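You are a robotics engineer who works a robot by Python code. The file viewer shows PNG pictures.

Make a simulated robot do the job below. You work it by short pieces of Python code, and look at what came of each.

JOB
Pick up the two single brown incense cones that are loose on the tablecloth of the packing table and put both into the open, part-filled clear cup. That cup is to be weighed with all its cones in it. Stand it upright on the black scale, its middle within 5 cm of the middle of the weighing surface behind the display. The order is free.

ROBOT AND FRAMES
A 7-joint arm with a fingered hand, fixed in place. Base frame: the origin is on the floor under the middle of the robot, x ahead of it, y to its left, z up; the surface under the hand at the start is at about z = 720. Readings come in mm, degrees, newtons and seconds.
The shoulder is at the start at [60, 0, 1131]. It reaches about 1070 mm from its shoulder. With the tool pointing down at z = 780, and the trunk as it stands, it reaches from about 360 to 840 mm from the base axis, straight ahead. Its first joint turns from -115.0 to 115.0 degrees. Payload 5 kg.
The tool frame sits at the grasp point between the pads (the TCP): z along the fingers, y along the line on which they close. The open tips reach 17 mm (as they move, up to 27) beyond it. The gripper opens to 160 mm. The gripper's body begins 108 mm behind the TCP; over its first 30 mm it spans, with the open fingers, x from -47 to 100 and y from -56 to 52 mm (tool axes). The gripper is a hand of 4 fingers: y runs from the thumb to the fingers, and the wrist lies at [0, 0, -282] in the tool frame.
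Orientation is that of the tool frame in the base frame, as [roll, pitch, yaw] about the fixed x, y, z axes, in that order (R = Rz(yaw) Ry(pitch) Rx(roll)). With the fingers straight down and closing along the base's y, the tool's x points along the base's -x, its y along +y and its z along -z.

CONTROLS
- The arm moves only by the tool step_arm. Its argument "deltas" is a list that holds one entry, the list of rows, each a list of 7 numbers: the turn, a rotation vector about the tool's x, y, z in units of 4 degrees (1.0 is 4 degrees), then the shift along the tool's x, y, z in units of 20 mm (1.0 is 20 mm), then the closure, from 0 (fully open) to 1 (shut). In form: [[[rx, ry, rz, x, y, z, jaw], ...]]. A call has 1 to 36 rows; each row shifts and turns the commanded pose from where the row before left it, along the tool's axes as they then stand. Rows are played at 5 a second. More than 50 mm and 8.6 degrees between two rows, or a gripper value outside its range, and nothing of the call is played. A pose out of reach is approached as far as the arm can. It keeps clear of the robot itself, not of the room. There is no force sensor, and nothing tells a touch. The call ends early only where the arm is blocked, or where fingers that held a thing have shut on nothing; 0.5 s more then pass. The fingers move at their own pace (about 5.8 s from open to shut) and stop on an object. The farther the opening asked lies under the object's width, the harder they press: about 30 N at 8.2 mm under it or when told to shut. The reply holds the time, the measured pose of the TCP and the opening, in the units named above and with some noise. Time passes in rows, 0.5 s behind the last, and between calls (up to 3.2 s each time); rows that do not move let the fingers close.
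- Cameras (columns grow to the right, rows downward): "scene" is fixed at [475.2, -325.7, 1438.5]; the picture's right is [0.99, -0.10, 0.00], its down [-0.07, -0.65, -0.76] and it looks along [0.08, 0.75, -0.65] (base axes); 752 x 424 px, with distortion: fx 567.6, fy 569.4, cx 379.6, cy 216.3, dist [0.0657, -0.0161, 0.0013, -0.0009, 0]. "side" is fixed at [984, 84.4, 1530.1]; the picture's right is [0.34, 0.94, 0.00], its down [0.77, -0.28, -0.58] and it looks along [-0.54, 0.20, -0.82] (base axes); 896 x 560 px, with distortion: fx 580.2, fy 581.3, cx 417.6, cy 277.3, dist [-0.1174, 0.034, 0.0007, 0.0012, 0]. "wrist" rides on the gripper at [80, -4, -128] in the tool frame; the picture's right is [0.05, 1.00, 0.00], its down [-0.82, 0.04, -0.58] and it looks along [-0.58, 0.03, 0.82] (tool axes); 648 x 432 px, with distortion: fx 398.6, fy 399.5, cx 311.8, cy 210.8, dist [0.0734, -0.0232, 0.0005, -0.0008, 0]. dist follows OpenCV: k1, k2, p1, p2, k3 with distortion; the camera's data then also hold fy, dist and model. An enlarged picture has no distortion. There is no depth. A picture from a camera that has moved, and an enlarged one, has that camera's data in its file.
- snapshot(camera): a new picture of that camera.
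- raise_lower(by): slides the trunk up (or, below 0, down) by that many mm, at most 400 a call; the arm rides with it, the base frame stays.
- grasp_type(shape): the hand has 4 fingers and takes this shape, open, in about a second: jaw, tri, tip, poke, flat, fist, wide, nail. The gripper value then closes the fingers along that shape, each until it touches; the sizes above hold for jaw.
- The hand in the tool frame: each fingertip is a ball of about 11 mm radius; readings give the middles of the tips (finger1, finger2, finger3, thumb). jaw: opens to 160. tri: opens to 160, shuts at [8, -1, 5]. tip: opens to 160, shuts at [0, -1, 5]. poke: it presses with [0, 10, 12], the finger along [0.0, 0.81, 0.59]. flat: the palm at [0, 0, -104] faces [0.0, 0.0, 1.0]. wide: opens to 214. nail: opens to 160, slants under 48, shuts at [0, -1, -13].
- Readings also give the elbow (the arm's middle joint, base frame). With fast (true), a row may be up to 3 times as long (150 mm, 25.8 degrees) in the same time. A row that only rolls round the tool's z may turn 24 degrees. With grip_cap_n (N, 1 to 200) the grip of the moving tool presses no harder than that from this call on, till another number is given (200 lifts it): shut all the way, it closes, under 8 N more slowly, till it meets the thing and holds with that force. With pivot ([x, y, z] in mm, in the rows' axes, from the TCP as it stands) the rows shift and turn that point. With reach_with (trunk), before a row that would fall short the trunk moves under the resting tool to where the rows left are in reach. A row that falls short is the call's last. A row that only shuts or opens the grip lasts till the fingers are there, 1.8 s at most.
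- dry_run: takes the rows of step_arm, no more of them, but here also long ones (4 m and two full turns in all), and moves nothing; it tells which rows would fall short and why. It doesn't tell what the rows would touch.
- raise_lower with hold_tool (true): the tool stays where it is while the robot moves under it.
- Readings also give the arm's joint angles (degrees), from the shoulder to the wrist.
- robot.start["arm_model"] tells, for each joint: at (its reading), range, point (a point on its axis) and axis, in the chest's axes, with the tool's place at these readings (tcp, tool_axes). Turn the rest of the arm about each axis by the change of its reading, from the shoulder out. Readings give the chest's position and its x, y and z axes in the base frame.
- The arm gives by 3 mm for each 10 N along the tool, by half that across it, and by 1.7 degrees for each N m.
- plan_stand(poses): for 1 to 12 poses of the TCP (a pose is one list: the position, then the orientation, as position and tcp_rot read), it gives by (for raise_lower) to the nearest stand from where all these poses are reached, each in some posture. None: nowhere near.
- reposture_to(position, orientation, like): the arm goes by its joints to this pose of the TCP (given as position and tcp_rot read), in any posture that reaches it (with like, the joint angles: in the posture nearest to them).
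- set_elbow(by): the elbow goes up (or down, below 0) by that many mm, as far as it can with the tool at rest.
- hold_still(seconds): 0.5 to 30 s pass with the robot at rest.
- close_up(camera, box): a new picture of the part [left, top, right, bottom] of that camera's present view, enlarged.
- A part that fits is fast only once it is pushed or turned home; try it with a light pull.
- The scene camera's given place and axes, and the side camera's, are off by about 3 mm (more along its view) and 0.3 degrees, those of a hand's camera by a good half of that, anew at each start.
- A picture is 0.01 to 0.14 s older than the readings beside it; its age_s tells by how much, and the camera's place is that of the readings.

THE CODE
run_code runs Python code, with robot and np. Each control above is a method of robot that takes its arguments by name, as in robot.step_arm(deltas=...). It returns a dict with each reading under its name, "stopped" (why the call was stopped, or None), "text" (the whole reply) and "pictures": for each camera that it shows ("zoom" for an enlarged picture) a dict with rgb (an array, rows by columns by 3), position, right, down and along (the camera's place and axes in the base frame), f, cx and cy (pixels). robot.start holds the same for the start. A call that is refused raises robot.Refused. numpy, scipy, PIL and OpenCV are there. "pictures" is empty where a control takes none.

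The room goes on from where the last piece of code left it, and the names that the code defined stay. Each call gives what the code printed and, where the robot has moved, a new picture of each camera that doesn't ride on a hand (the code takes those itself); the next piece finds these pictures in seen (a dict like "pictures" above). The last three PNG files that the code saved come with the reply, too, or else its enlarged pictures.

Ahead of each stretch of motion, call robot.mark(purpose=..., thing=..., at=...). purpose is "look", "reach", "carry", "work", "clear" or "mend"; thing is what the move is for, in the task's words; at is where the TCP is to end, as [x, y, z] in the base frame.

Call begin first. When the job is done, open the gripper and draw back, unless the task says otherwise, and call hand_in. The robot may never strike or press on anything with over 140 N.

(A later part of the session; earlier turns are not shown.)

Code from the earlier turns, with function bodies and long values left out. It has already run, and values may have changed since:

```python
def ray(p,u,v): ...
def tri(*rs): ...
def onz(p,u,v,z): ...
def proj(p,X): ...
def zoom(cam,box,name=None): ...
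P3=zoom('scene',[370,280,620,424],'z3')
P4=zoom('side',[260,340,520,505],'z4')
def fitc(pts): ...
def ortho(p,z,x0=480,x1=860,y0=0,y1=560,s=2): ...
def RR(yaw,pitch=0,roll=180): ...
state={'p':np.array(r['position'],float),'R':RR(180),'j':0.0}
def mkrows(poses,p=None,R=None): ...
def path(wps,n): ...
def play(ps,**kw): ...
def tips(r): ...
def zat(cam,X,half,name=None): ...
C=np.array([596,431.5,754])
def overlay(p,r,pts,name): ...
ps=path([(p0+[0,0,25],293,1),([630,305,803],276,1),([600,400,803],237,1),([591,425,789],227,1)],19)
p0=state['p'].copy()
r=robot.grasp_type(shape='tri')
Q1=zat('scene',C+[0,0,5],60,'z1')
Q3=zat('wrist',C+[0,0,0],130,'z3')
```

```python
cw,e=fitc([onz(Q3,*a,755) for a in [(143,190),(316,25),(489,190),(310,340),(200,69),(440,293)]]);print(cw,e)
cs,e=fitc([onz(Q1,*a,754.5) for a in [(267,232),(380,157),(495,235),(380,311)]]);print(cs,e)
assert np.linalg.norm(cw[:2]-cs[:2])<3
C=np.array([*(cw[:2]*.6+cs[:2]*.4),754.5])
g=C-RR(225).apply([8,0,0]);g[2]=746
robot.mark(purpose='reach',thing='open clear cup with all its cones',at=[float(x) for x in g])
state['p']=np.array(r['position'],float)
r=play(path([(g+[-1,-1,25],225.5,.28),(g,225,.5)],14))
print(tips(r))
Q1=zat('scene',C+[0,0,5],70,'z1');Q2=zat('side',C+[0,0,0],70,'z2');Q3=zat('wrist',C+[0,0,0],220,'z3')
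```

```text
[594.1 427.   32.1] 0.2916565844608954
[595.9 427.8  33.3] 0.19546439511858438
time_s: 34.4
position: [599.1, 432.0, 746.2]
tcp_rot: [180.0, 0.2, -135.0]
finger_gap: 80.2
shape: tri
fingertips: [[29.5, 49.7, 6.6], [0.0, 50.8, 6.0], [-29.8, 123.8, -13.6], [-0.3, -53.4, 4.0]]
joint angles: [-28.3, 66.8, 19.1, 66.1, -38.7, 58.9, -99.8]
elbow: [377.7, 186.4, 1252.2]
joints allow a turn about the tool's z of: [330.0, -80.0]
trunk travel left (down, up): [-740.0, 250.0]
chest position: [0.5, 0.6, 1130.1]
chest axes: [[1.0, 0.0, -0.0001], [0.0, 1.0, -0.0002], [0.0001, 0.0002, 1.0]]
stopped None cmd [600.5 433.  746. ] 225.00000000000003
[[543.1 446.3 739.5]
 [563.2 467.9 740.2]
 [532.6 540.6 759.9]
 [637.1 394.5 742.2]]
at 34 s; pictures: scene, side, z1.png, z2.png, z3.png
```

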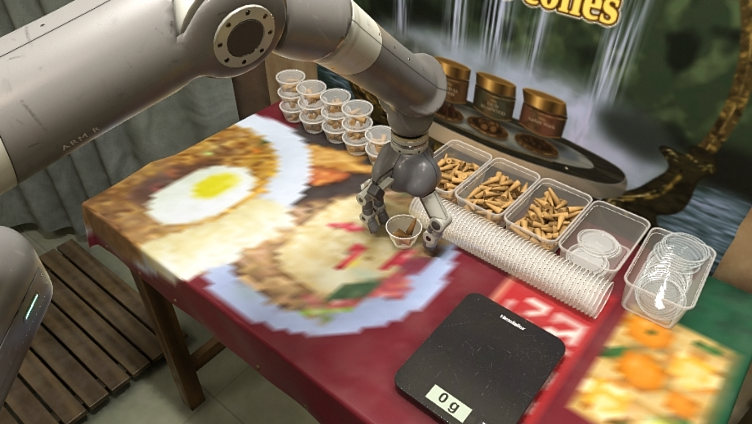

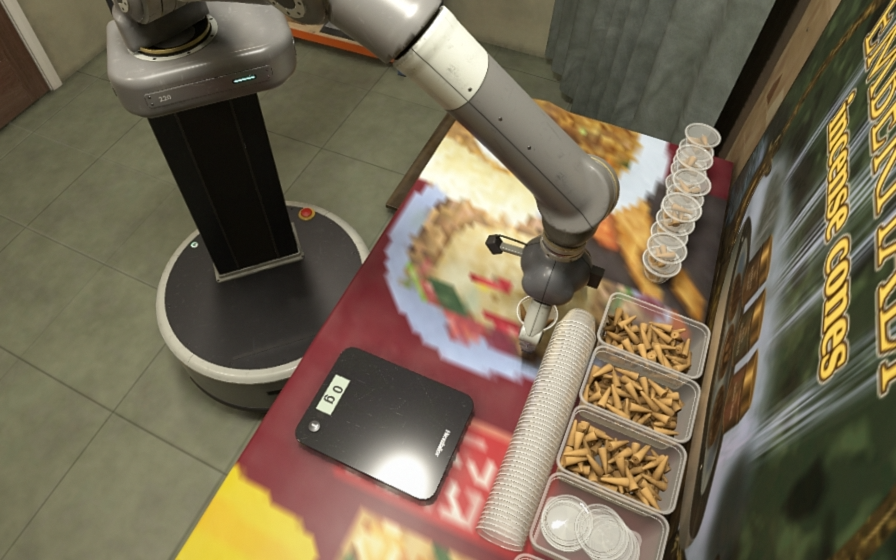

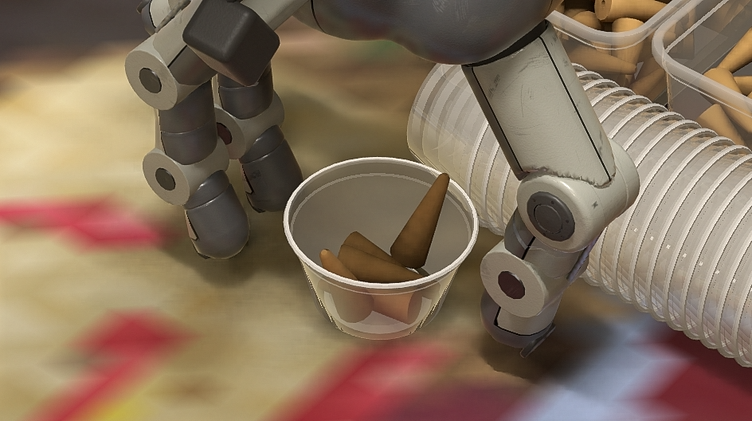

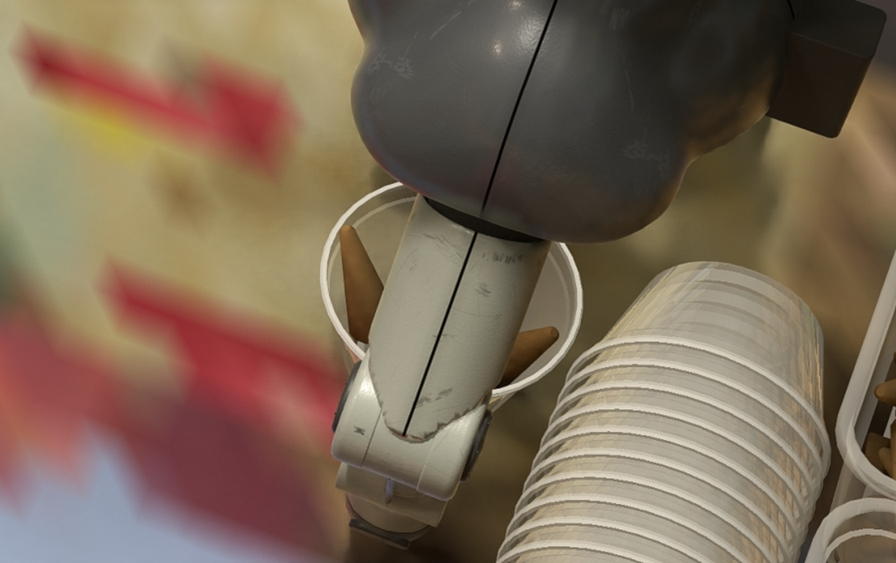

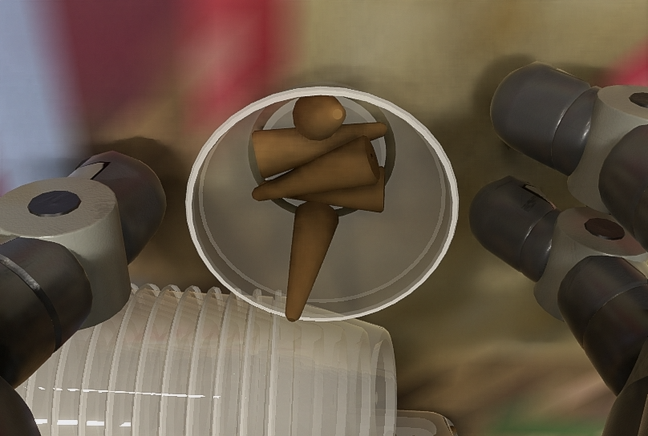

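```python
state['p']=np.array(r['position'],float)
r=play([(state['p'],225,1.0)],grip_cap_n=4)
Q1=zat('scene',C+[0,0,5],70,'z1');Q2=zat('side',C+[0,0,0],70,'z2');Q3=zat('wrist',C+[0,0,0],220,'z3')
```

```text
time_s: 36.9
position: [599.1, 432.0, 746.2]
tcp_rot: [-179.9, 0.2, -135.0]
finger_gap: 48.3
shape: tri
fingertips: [[30.0, 26.2, 5.8], [0.5, 35.9, 5.9], [-30.3, 116.3, -6.5], [-0.2, -39.0, 4.7]]
joint angles: [-28.3, 66.8, 19.1, 66.1, -38.7, 58.9, -99.8]
elbow: [377.7, 186.4, 1252.2]
joints allow a turn about the tool's z of: [330.0, -80.0]
trunk travel left (down, up): [-740.0, 250.0]
chest position: [0.5, 0.6, 1130.1]
chest axes: [[1.0, 0.0, -0.0001], [0.0, 1.0, -0.0002], [0.0001, 0.0002, 1.0]]
stopped None cmd [599.1 432.  746.2] 225
at 37 s; pictures: scene, side, z1.png, z2.png, z3.png
```

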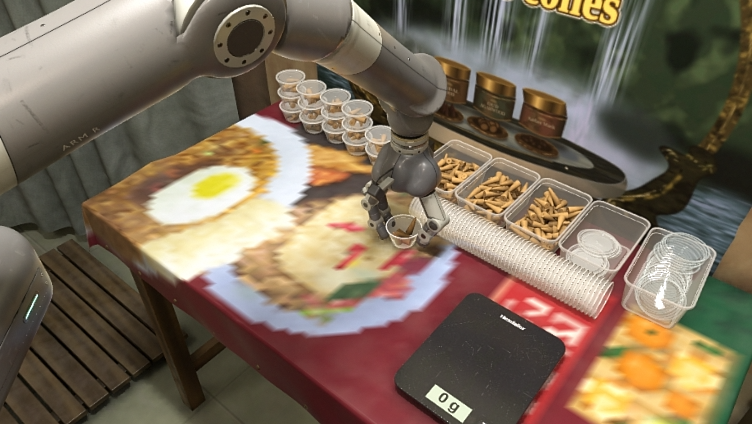

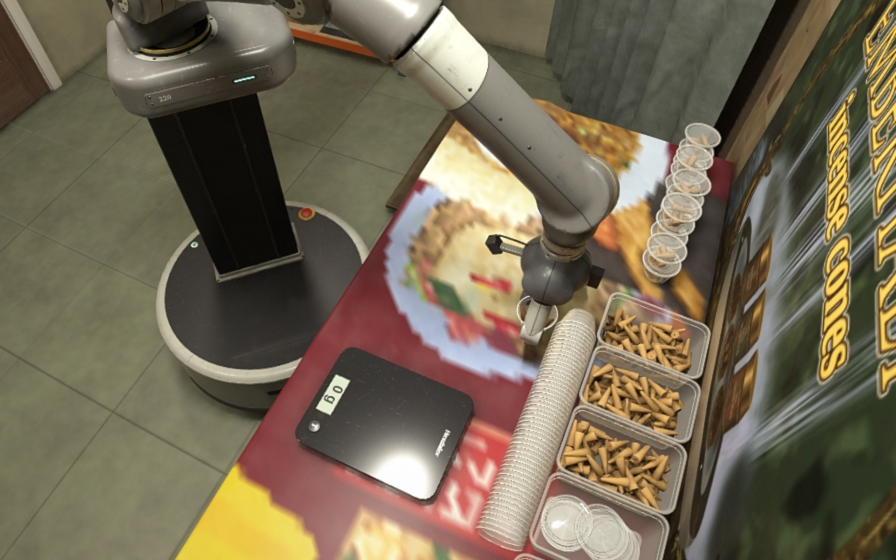

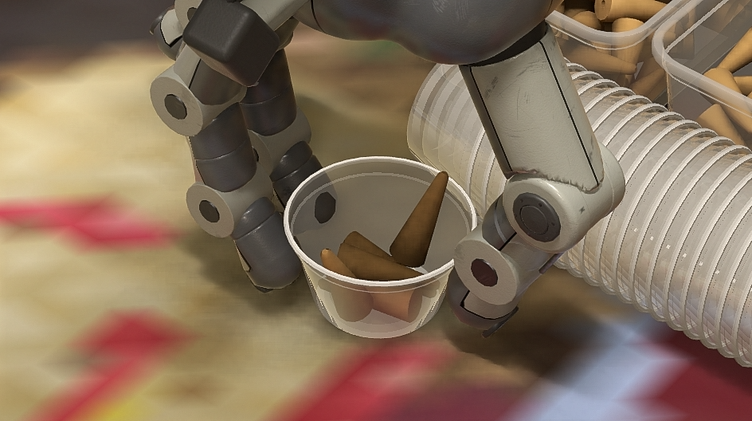

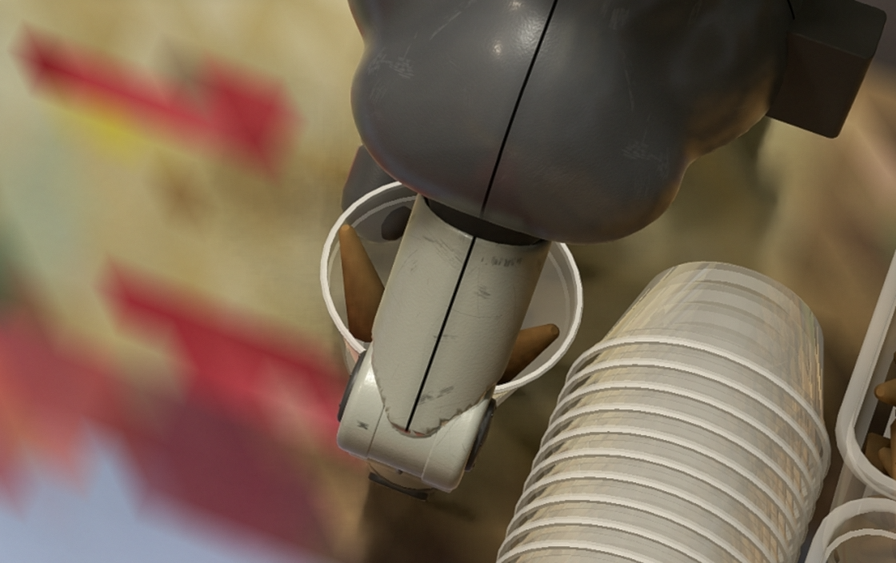

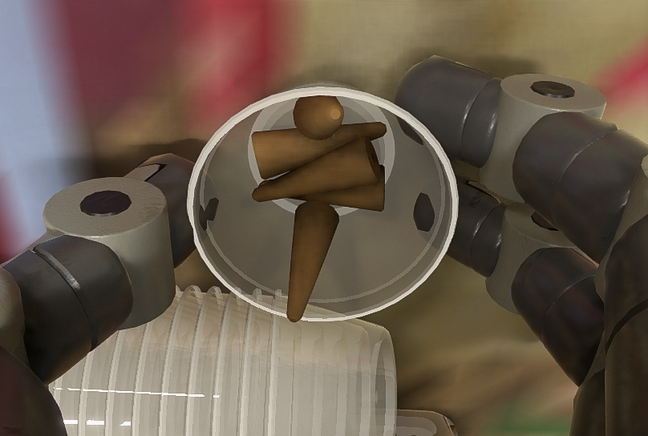

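```python
S=np.array([685,160,737.]);p0=state['p'].copy()
g=np.array([*(S[:2]+p0[:2]-C[:2]),763.5]);print(g)
robot.mark(purpose='carry',thing='open clear cup with all its cones, onto the black scale',at=[float(x) for x in g])
r=play(path([(p0+[-3,-4,20],225,1),([604,390,797],225,1),([680,192,797],225,1),(g+[0,0,9],225,1)],22))
Q1=zat('scene',S+[0,0,15],100,'z1');Q2=zat('side',S+[0,0,0],120,'z2');Q3=zat('wrist',S+[0,0,20],324,'z3')
```

```text
[689.2 164.7 763.5]
time_s: 41.6
position: [689.6, 163.9, 771.5]
tcp_rot: [-180.0, -0.3, -134.9]
finger_gap: 47.7
shape: tri
fingertips: [[30.0, 26.2, 5.8], [0.5, 35.9, 5.9], [-29.7, 105.7, -2.4], [-0.2, -39.0, 4.7]]
joint angles: [-2.4, 59.2, 19.5, 78.0, -37.8, 54.8, -120.5]
elbow: [410.4, 28.7, 1298.6]
joints allow a turn about the tool's z of: [360.0, -60.0]
trunk travel left (down, up): [-740.0, 250.0]
chest position: [0.6, 0.3, 1130.1]
chest axes: [[1.0, 0.0, -0.0001], [0.0, 1.0, 0.0], [0.0001, 0.0, 1.0]]
stopped None cmd [689.2 164.7 772.5] 225.0
at 42 s; pictures: scene, side, z1.png, z2.png, z3.png
```

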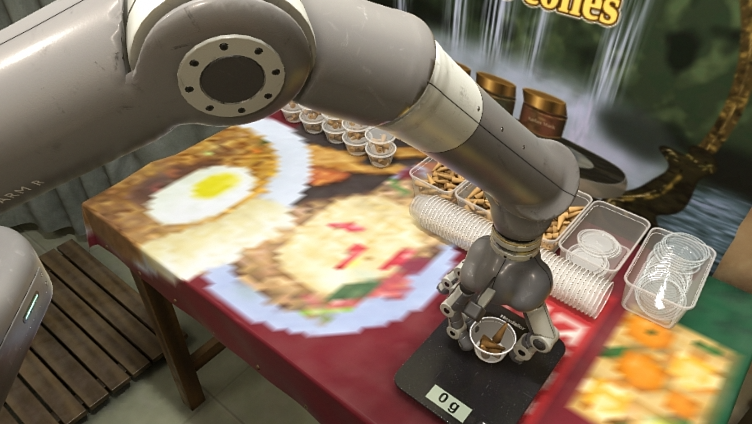

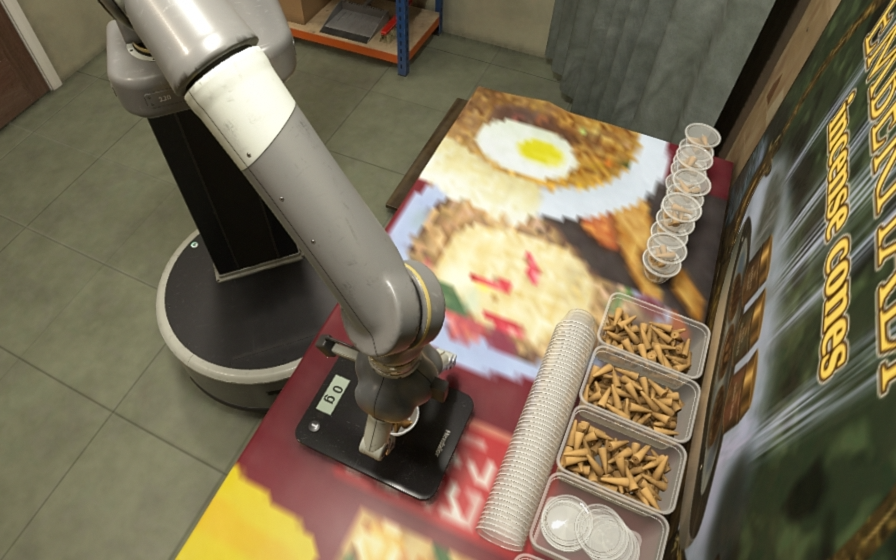

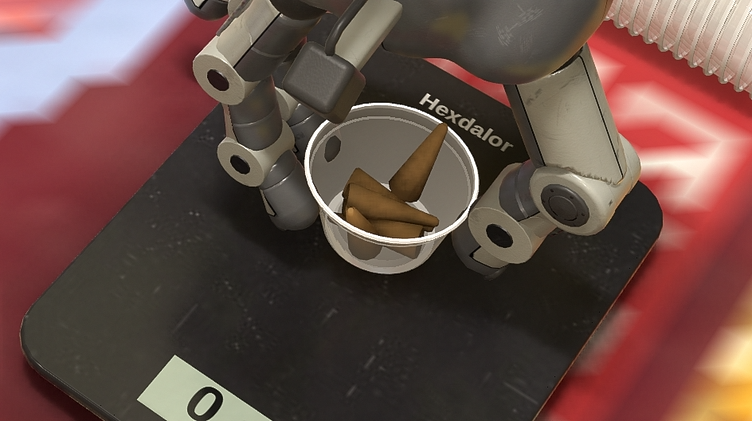

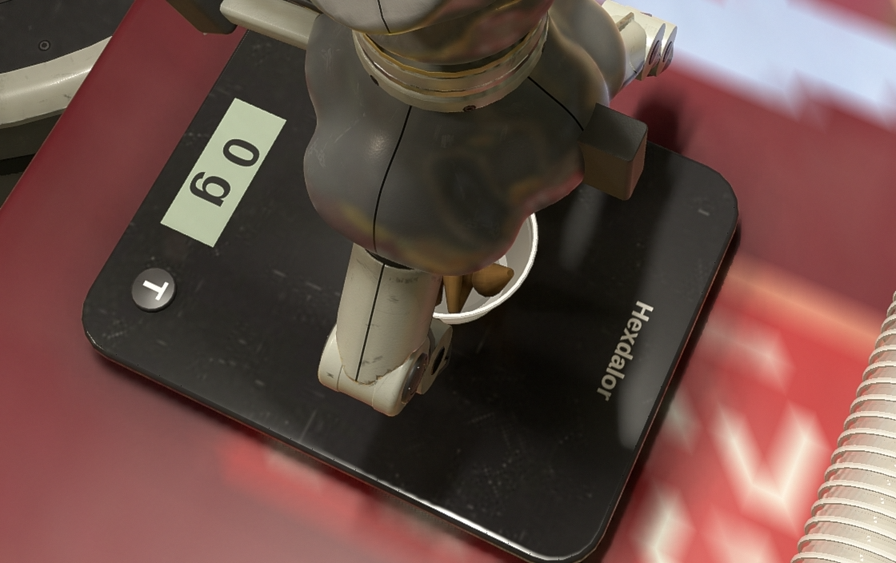

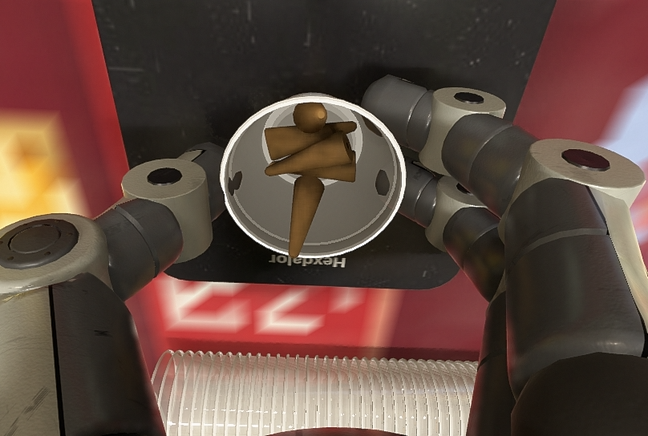

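```python
print(tri(ray(P3,395,103),ray(P4,651,304),ray(Q3,345,268)))
state['p']=np.array(r['position'],float)
r=play(path([([*state['p'][:2],763],225,1)],4))
Q2=zat('side',S+[0,0,0],120,'z2');Q3=zat('wrist',S+[0,0,20],324,'z3')
```

```text
(array([723. , 228.7, 736.7]), [0.82, 0.41, 0.66])
time_s: 42.6
position: [690.4, 163.7, 764.4]
tcp_rot: [-179.9, -0.3, -134.9]
finger_gap: 47.7
shape: tri
fingertips: [[30.0, 26.2, 5.8], [0.5, 35.9, 5.9], [-29.7, 105.7, -2.4], [-0.2, -39.0, 4.7]]
joint angles: [-2.6, 60.1, 19.3, 77.5, -37.9, 54.2, -120.2]
elbow: [410.2, 24.1, 1289.3]
joints allow a turn about the tool's z of: [360.0, -60.0]
trunk travel left (down, up): [-740.0, 250.0]
chest position: [0.5, 0.4, 1130.1]
chest axes: [[1.0, 0.0, -0.0001], [0.0, 1.0, -0.0001], [0.0001, 0.0001, 1.0]]
stopped None cmd [689.6 163.9 763. ] 225.0
at 43 s; pictures: scene, side, z2.png, z3.png
```

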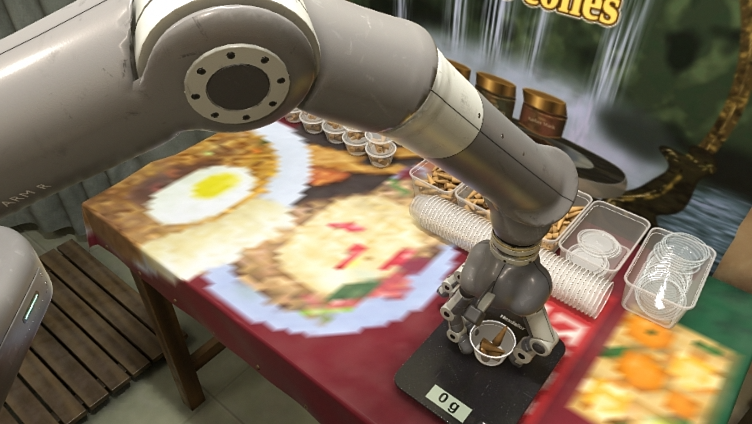

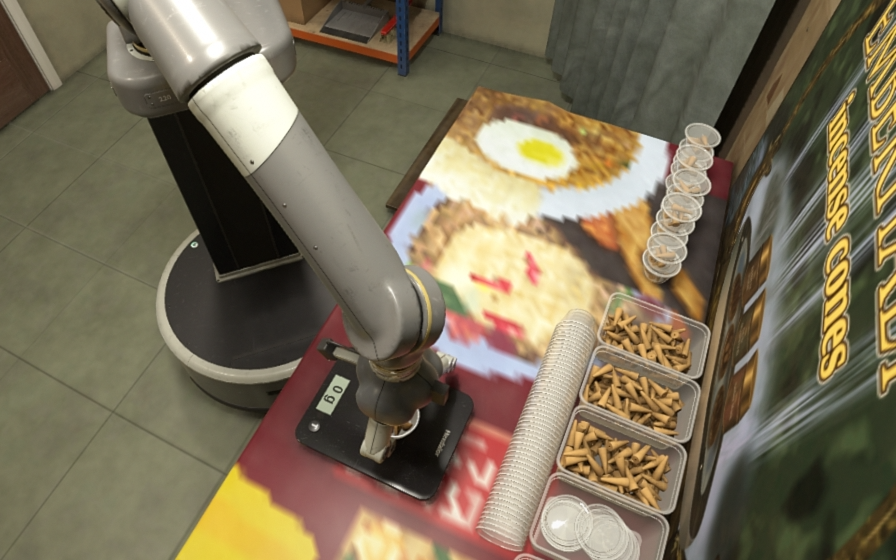

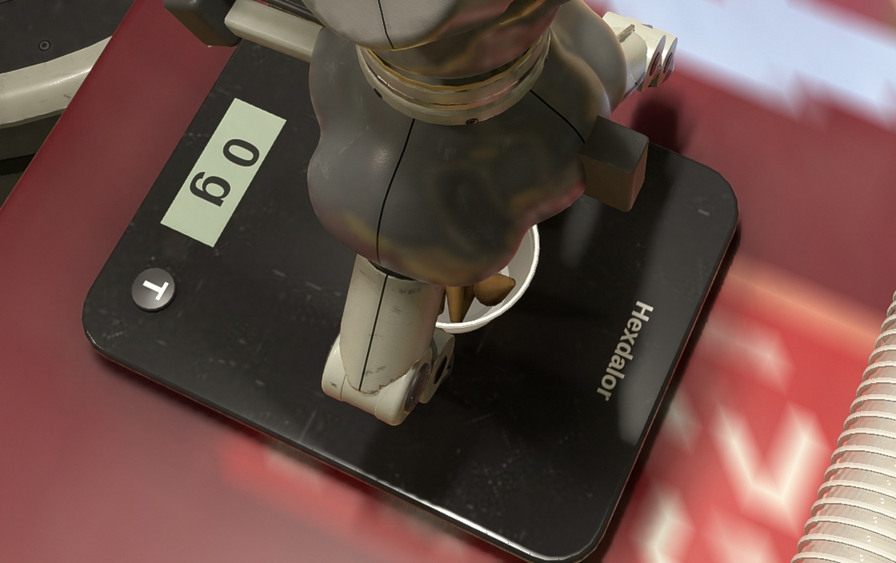

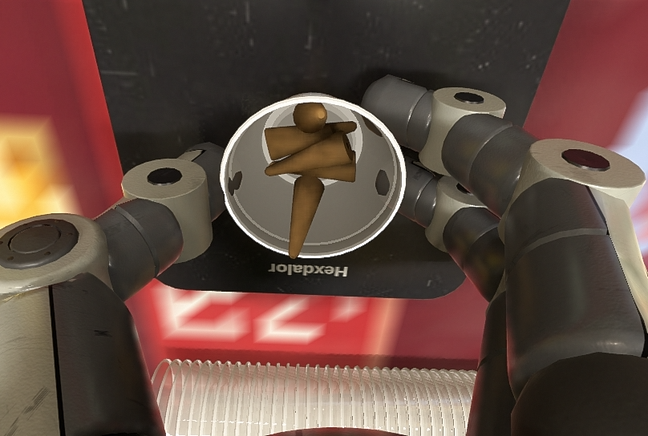

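```python
state['p']=np.array(r['position'],float)
r=play(path([([*state['p'][:2],762.2],225,1)],2))
Q2=zat('side',S+[0,0,0],120,'z2')
```

```text
time_s: 43.2
position: [691.0, 163.6, 762.6]
tcp_rot: [-180.0, -0.3, -134.9]
finger_gap: 47.7
shape: tri
fingertips: [[30.0, 26.2, 5.8], [-0.3, 34.8, 6.7], [-29.7, 105.7, -2.4], [-0.2, -39.0, 4.7]]
joint angles: [-2.6, 60.4, 19.3, 77.3, -37.9, 54.2, -120.2]
elbow: [413.8, 27.1, 1291.7]
joints allow a turn about the tool's z of: [360.0, -60.0]
trunk travel left (down, up): [-740.0, 250.0]
chest position: [0.3, 0.4, 1130.1]
chest axes: [[1.0, 0.0, 0.0001], [0.0, 1.0, -0.0001], [-0.0001, 0.0001, 1.0]]
stopped None cmd [690.4 163.7 762.2] 225.0
at 43 s; pictures: scene, side, z2.png
```

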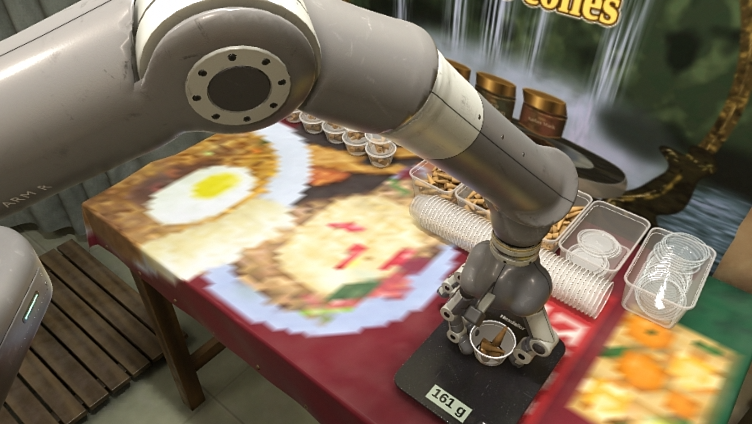

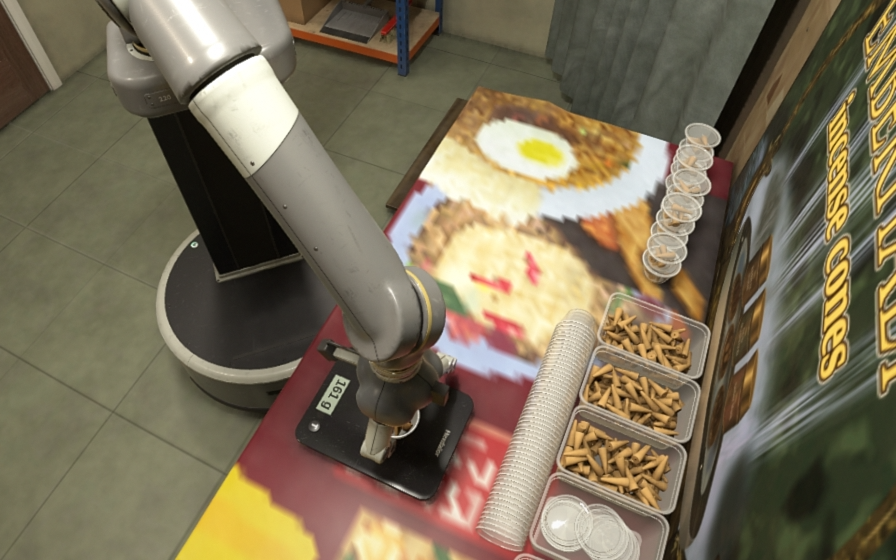

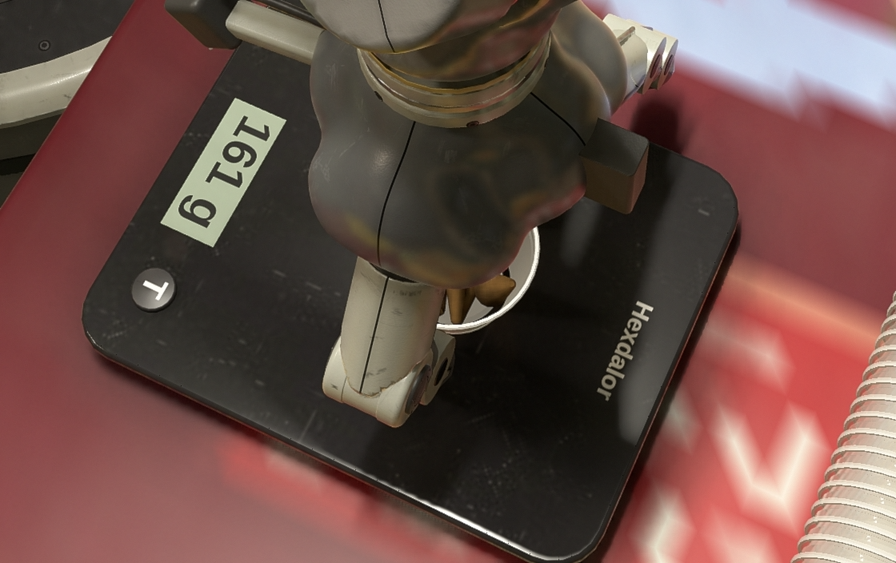

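```python
robot.mark(purpose='clear',thing='open clear cup on the black scale',at=[625,195,910])
state['p']=np.array(r['position'],float);p0=state['p'].copy()
r=play([(p0,225,.45)])
if r['finger_gap']>78:
    r=play(path([(p0+[0,0,50],225,.22),([625,195,910],225,0)],13))
Q1=zat('scene',S+[0,0,15],110,'z1');Q2=zat('side',S+[0,0,0],120,'z2');Q4=zat('side',S+[0,0,20],60,'z3')
```

```text
time_s: 44.9
position: [690.5, 164.6, 761.0]
tcp_rot: [-180.0, -0.3, -134.9]
finger_gap: 86.4
shape: tri
fingertips: [[29.7, 53.9, 5.6], [-0.3, 53.9, 5.7], [-29.6, 119.2, -10.3], [0.0, -56.3, 4.1]]
joint angles: [-2.6, 60.4, 19.3, 77.4, -37.9, 54.1, -120.2]
elbow: [413.8, 27.1, 1291.7]
joints allow a turn about the tool's z of: [360.0, -60.0]
trunk travel left (down, up): [-740.0, 250.0]
chest position: [0.5, 0.4, 1130.1]
chest axes: [[1.0, 0.0, -0.0001], [0.0, 1.0, -0.0001], [0.0001, 0.0001, 1.0]]
stopped None cmd [691.  163.6 762.6] 225
time_s: 47.9
position: [624.4, 195.9, 908.1]
tcp_rot: [-179.8, -0.2, -134.9]
finger_gap: 159.5
shape: tri
fingertips: [[29.7, 90.2, 6.1], [-0.4, 90.9, 6.0], [-30.7, 125.1, -15.5], [0.1, -92.8, 3.5]]
joint angles: [-2.4, 40.2, 23.4, 91.9, -35.6, 60.8, -118.5]
elbow: [337.7, 27.0, 1404.8]
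joints allow a turn about the tool's z of: [360.0, -60.0]
trunk travel left (down, up): [-740.0, 250.0]
chest position: [0.6, 0.6, 1130.1]
chest axes: [[1.0, 0.0, -0.0002], [0.0, 1.0, -0.0002], [0.0002, 0.0002, 1.0]]
stopped None cmd [625. 195. 910.] 225.0
at 48 s; pictures: scene, side, z1.png, z2.png, z3.png
```

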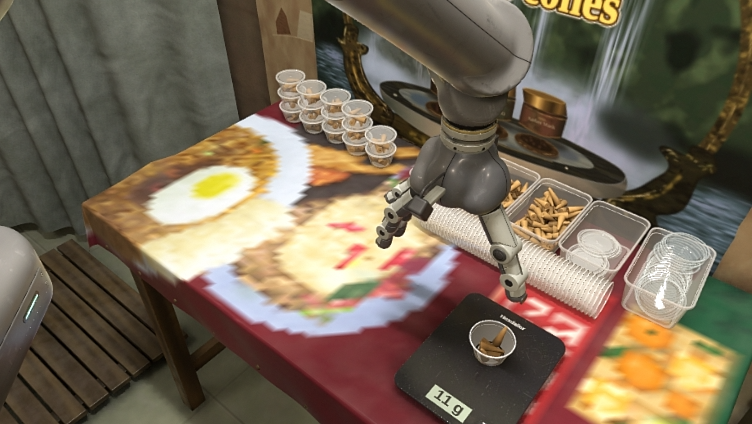

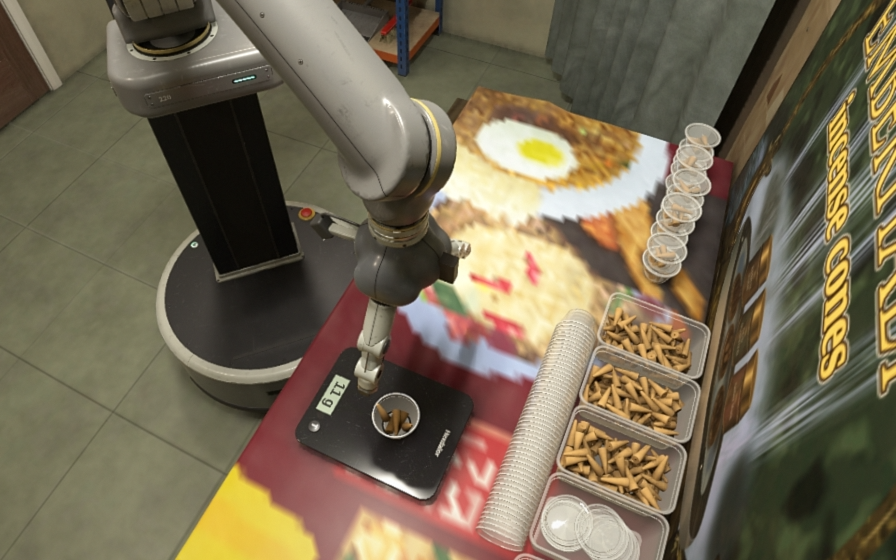

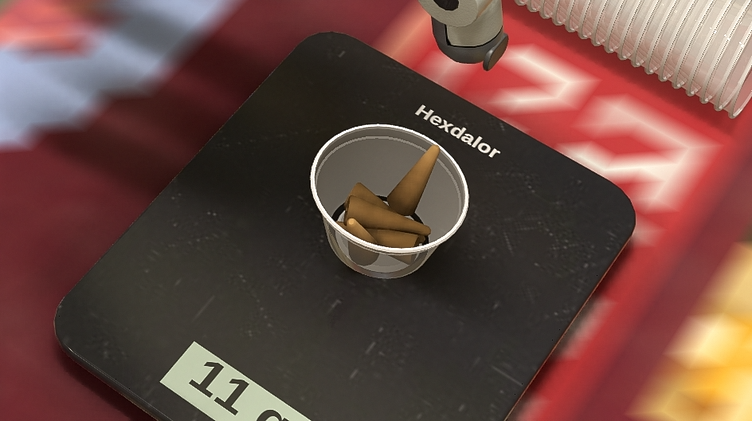

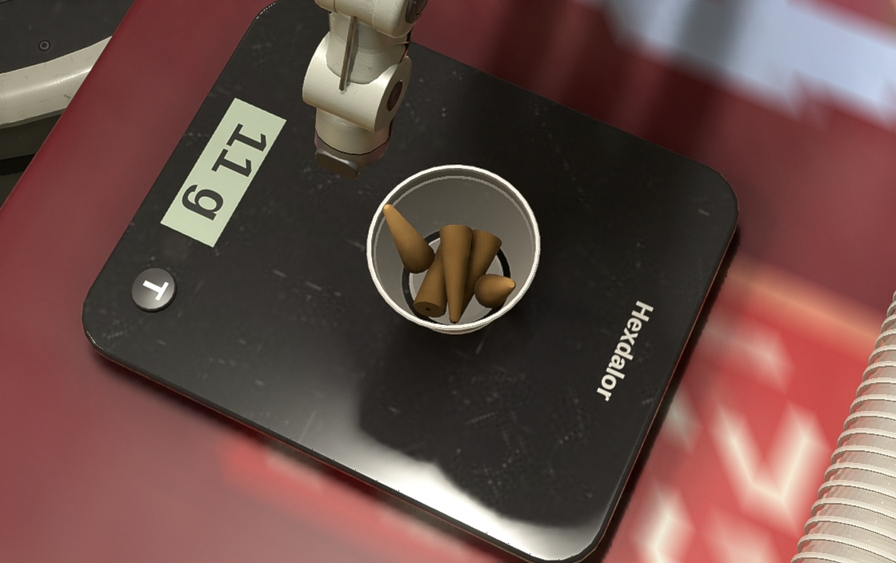

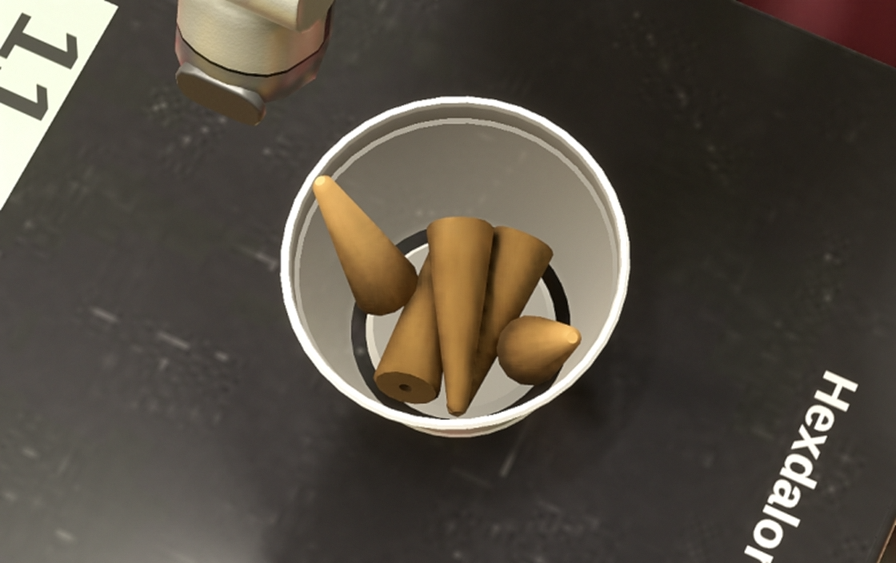

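```python
X,e=tri(ray(Q1,389.5,189),ray(Q4,455.5,263));print(X,e,np.linalg.norm(X[:2]-S[:2]))
zoom('side',[380,80,760,400],'z1');zoom('scene',[70,90,470,380],'z2');zoom('scene',[520,250,752,424],'z3')
```

```text
[687.2 160.4 769.1] [0.9, 0.9] 2.274001173212246
at 48 s; pictures: z1.png, z2.png, z3.png
```

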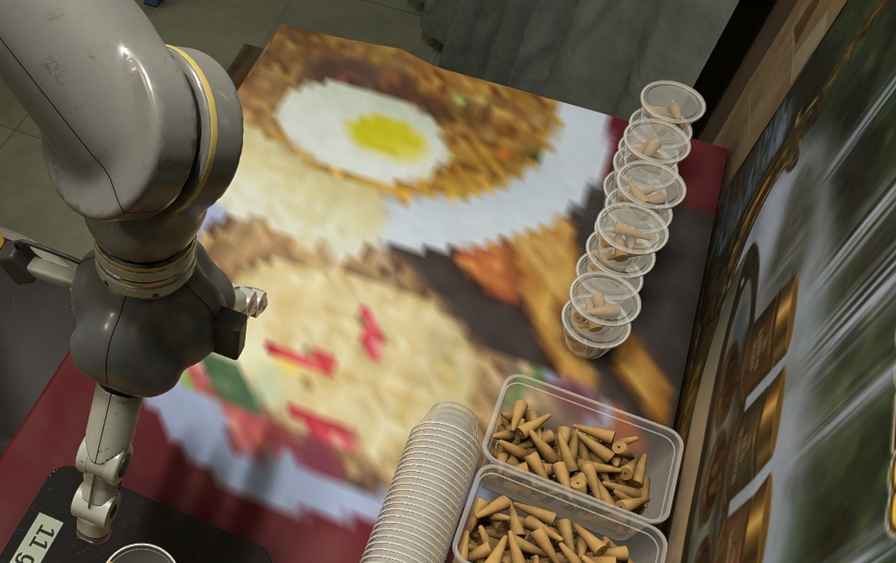

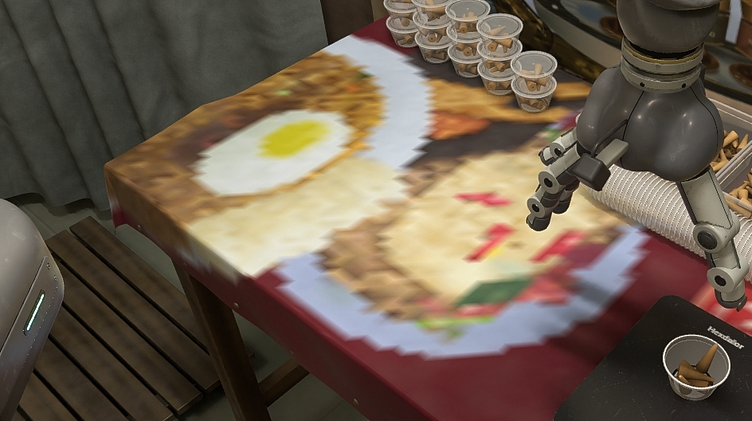

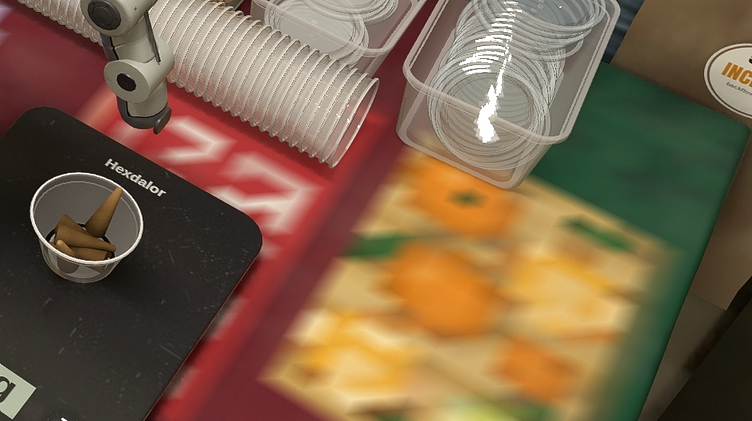

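Request:
hand_in()

```text
Handed in.
```

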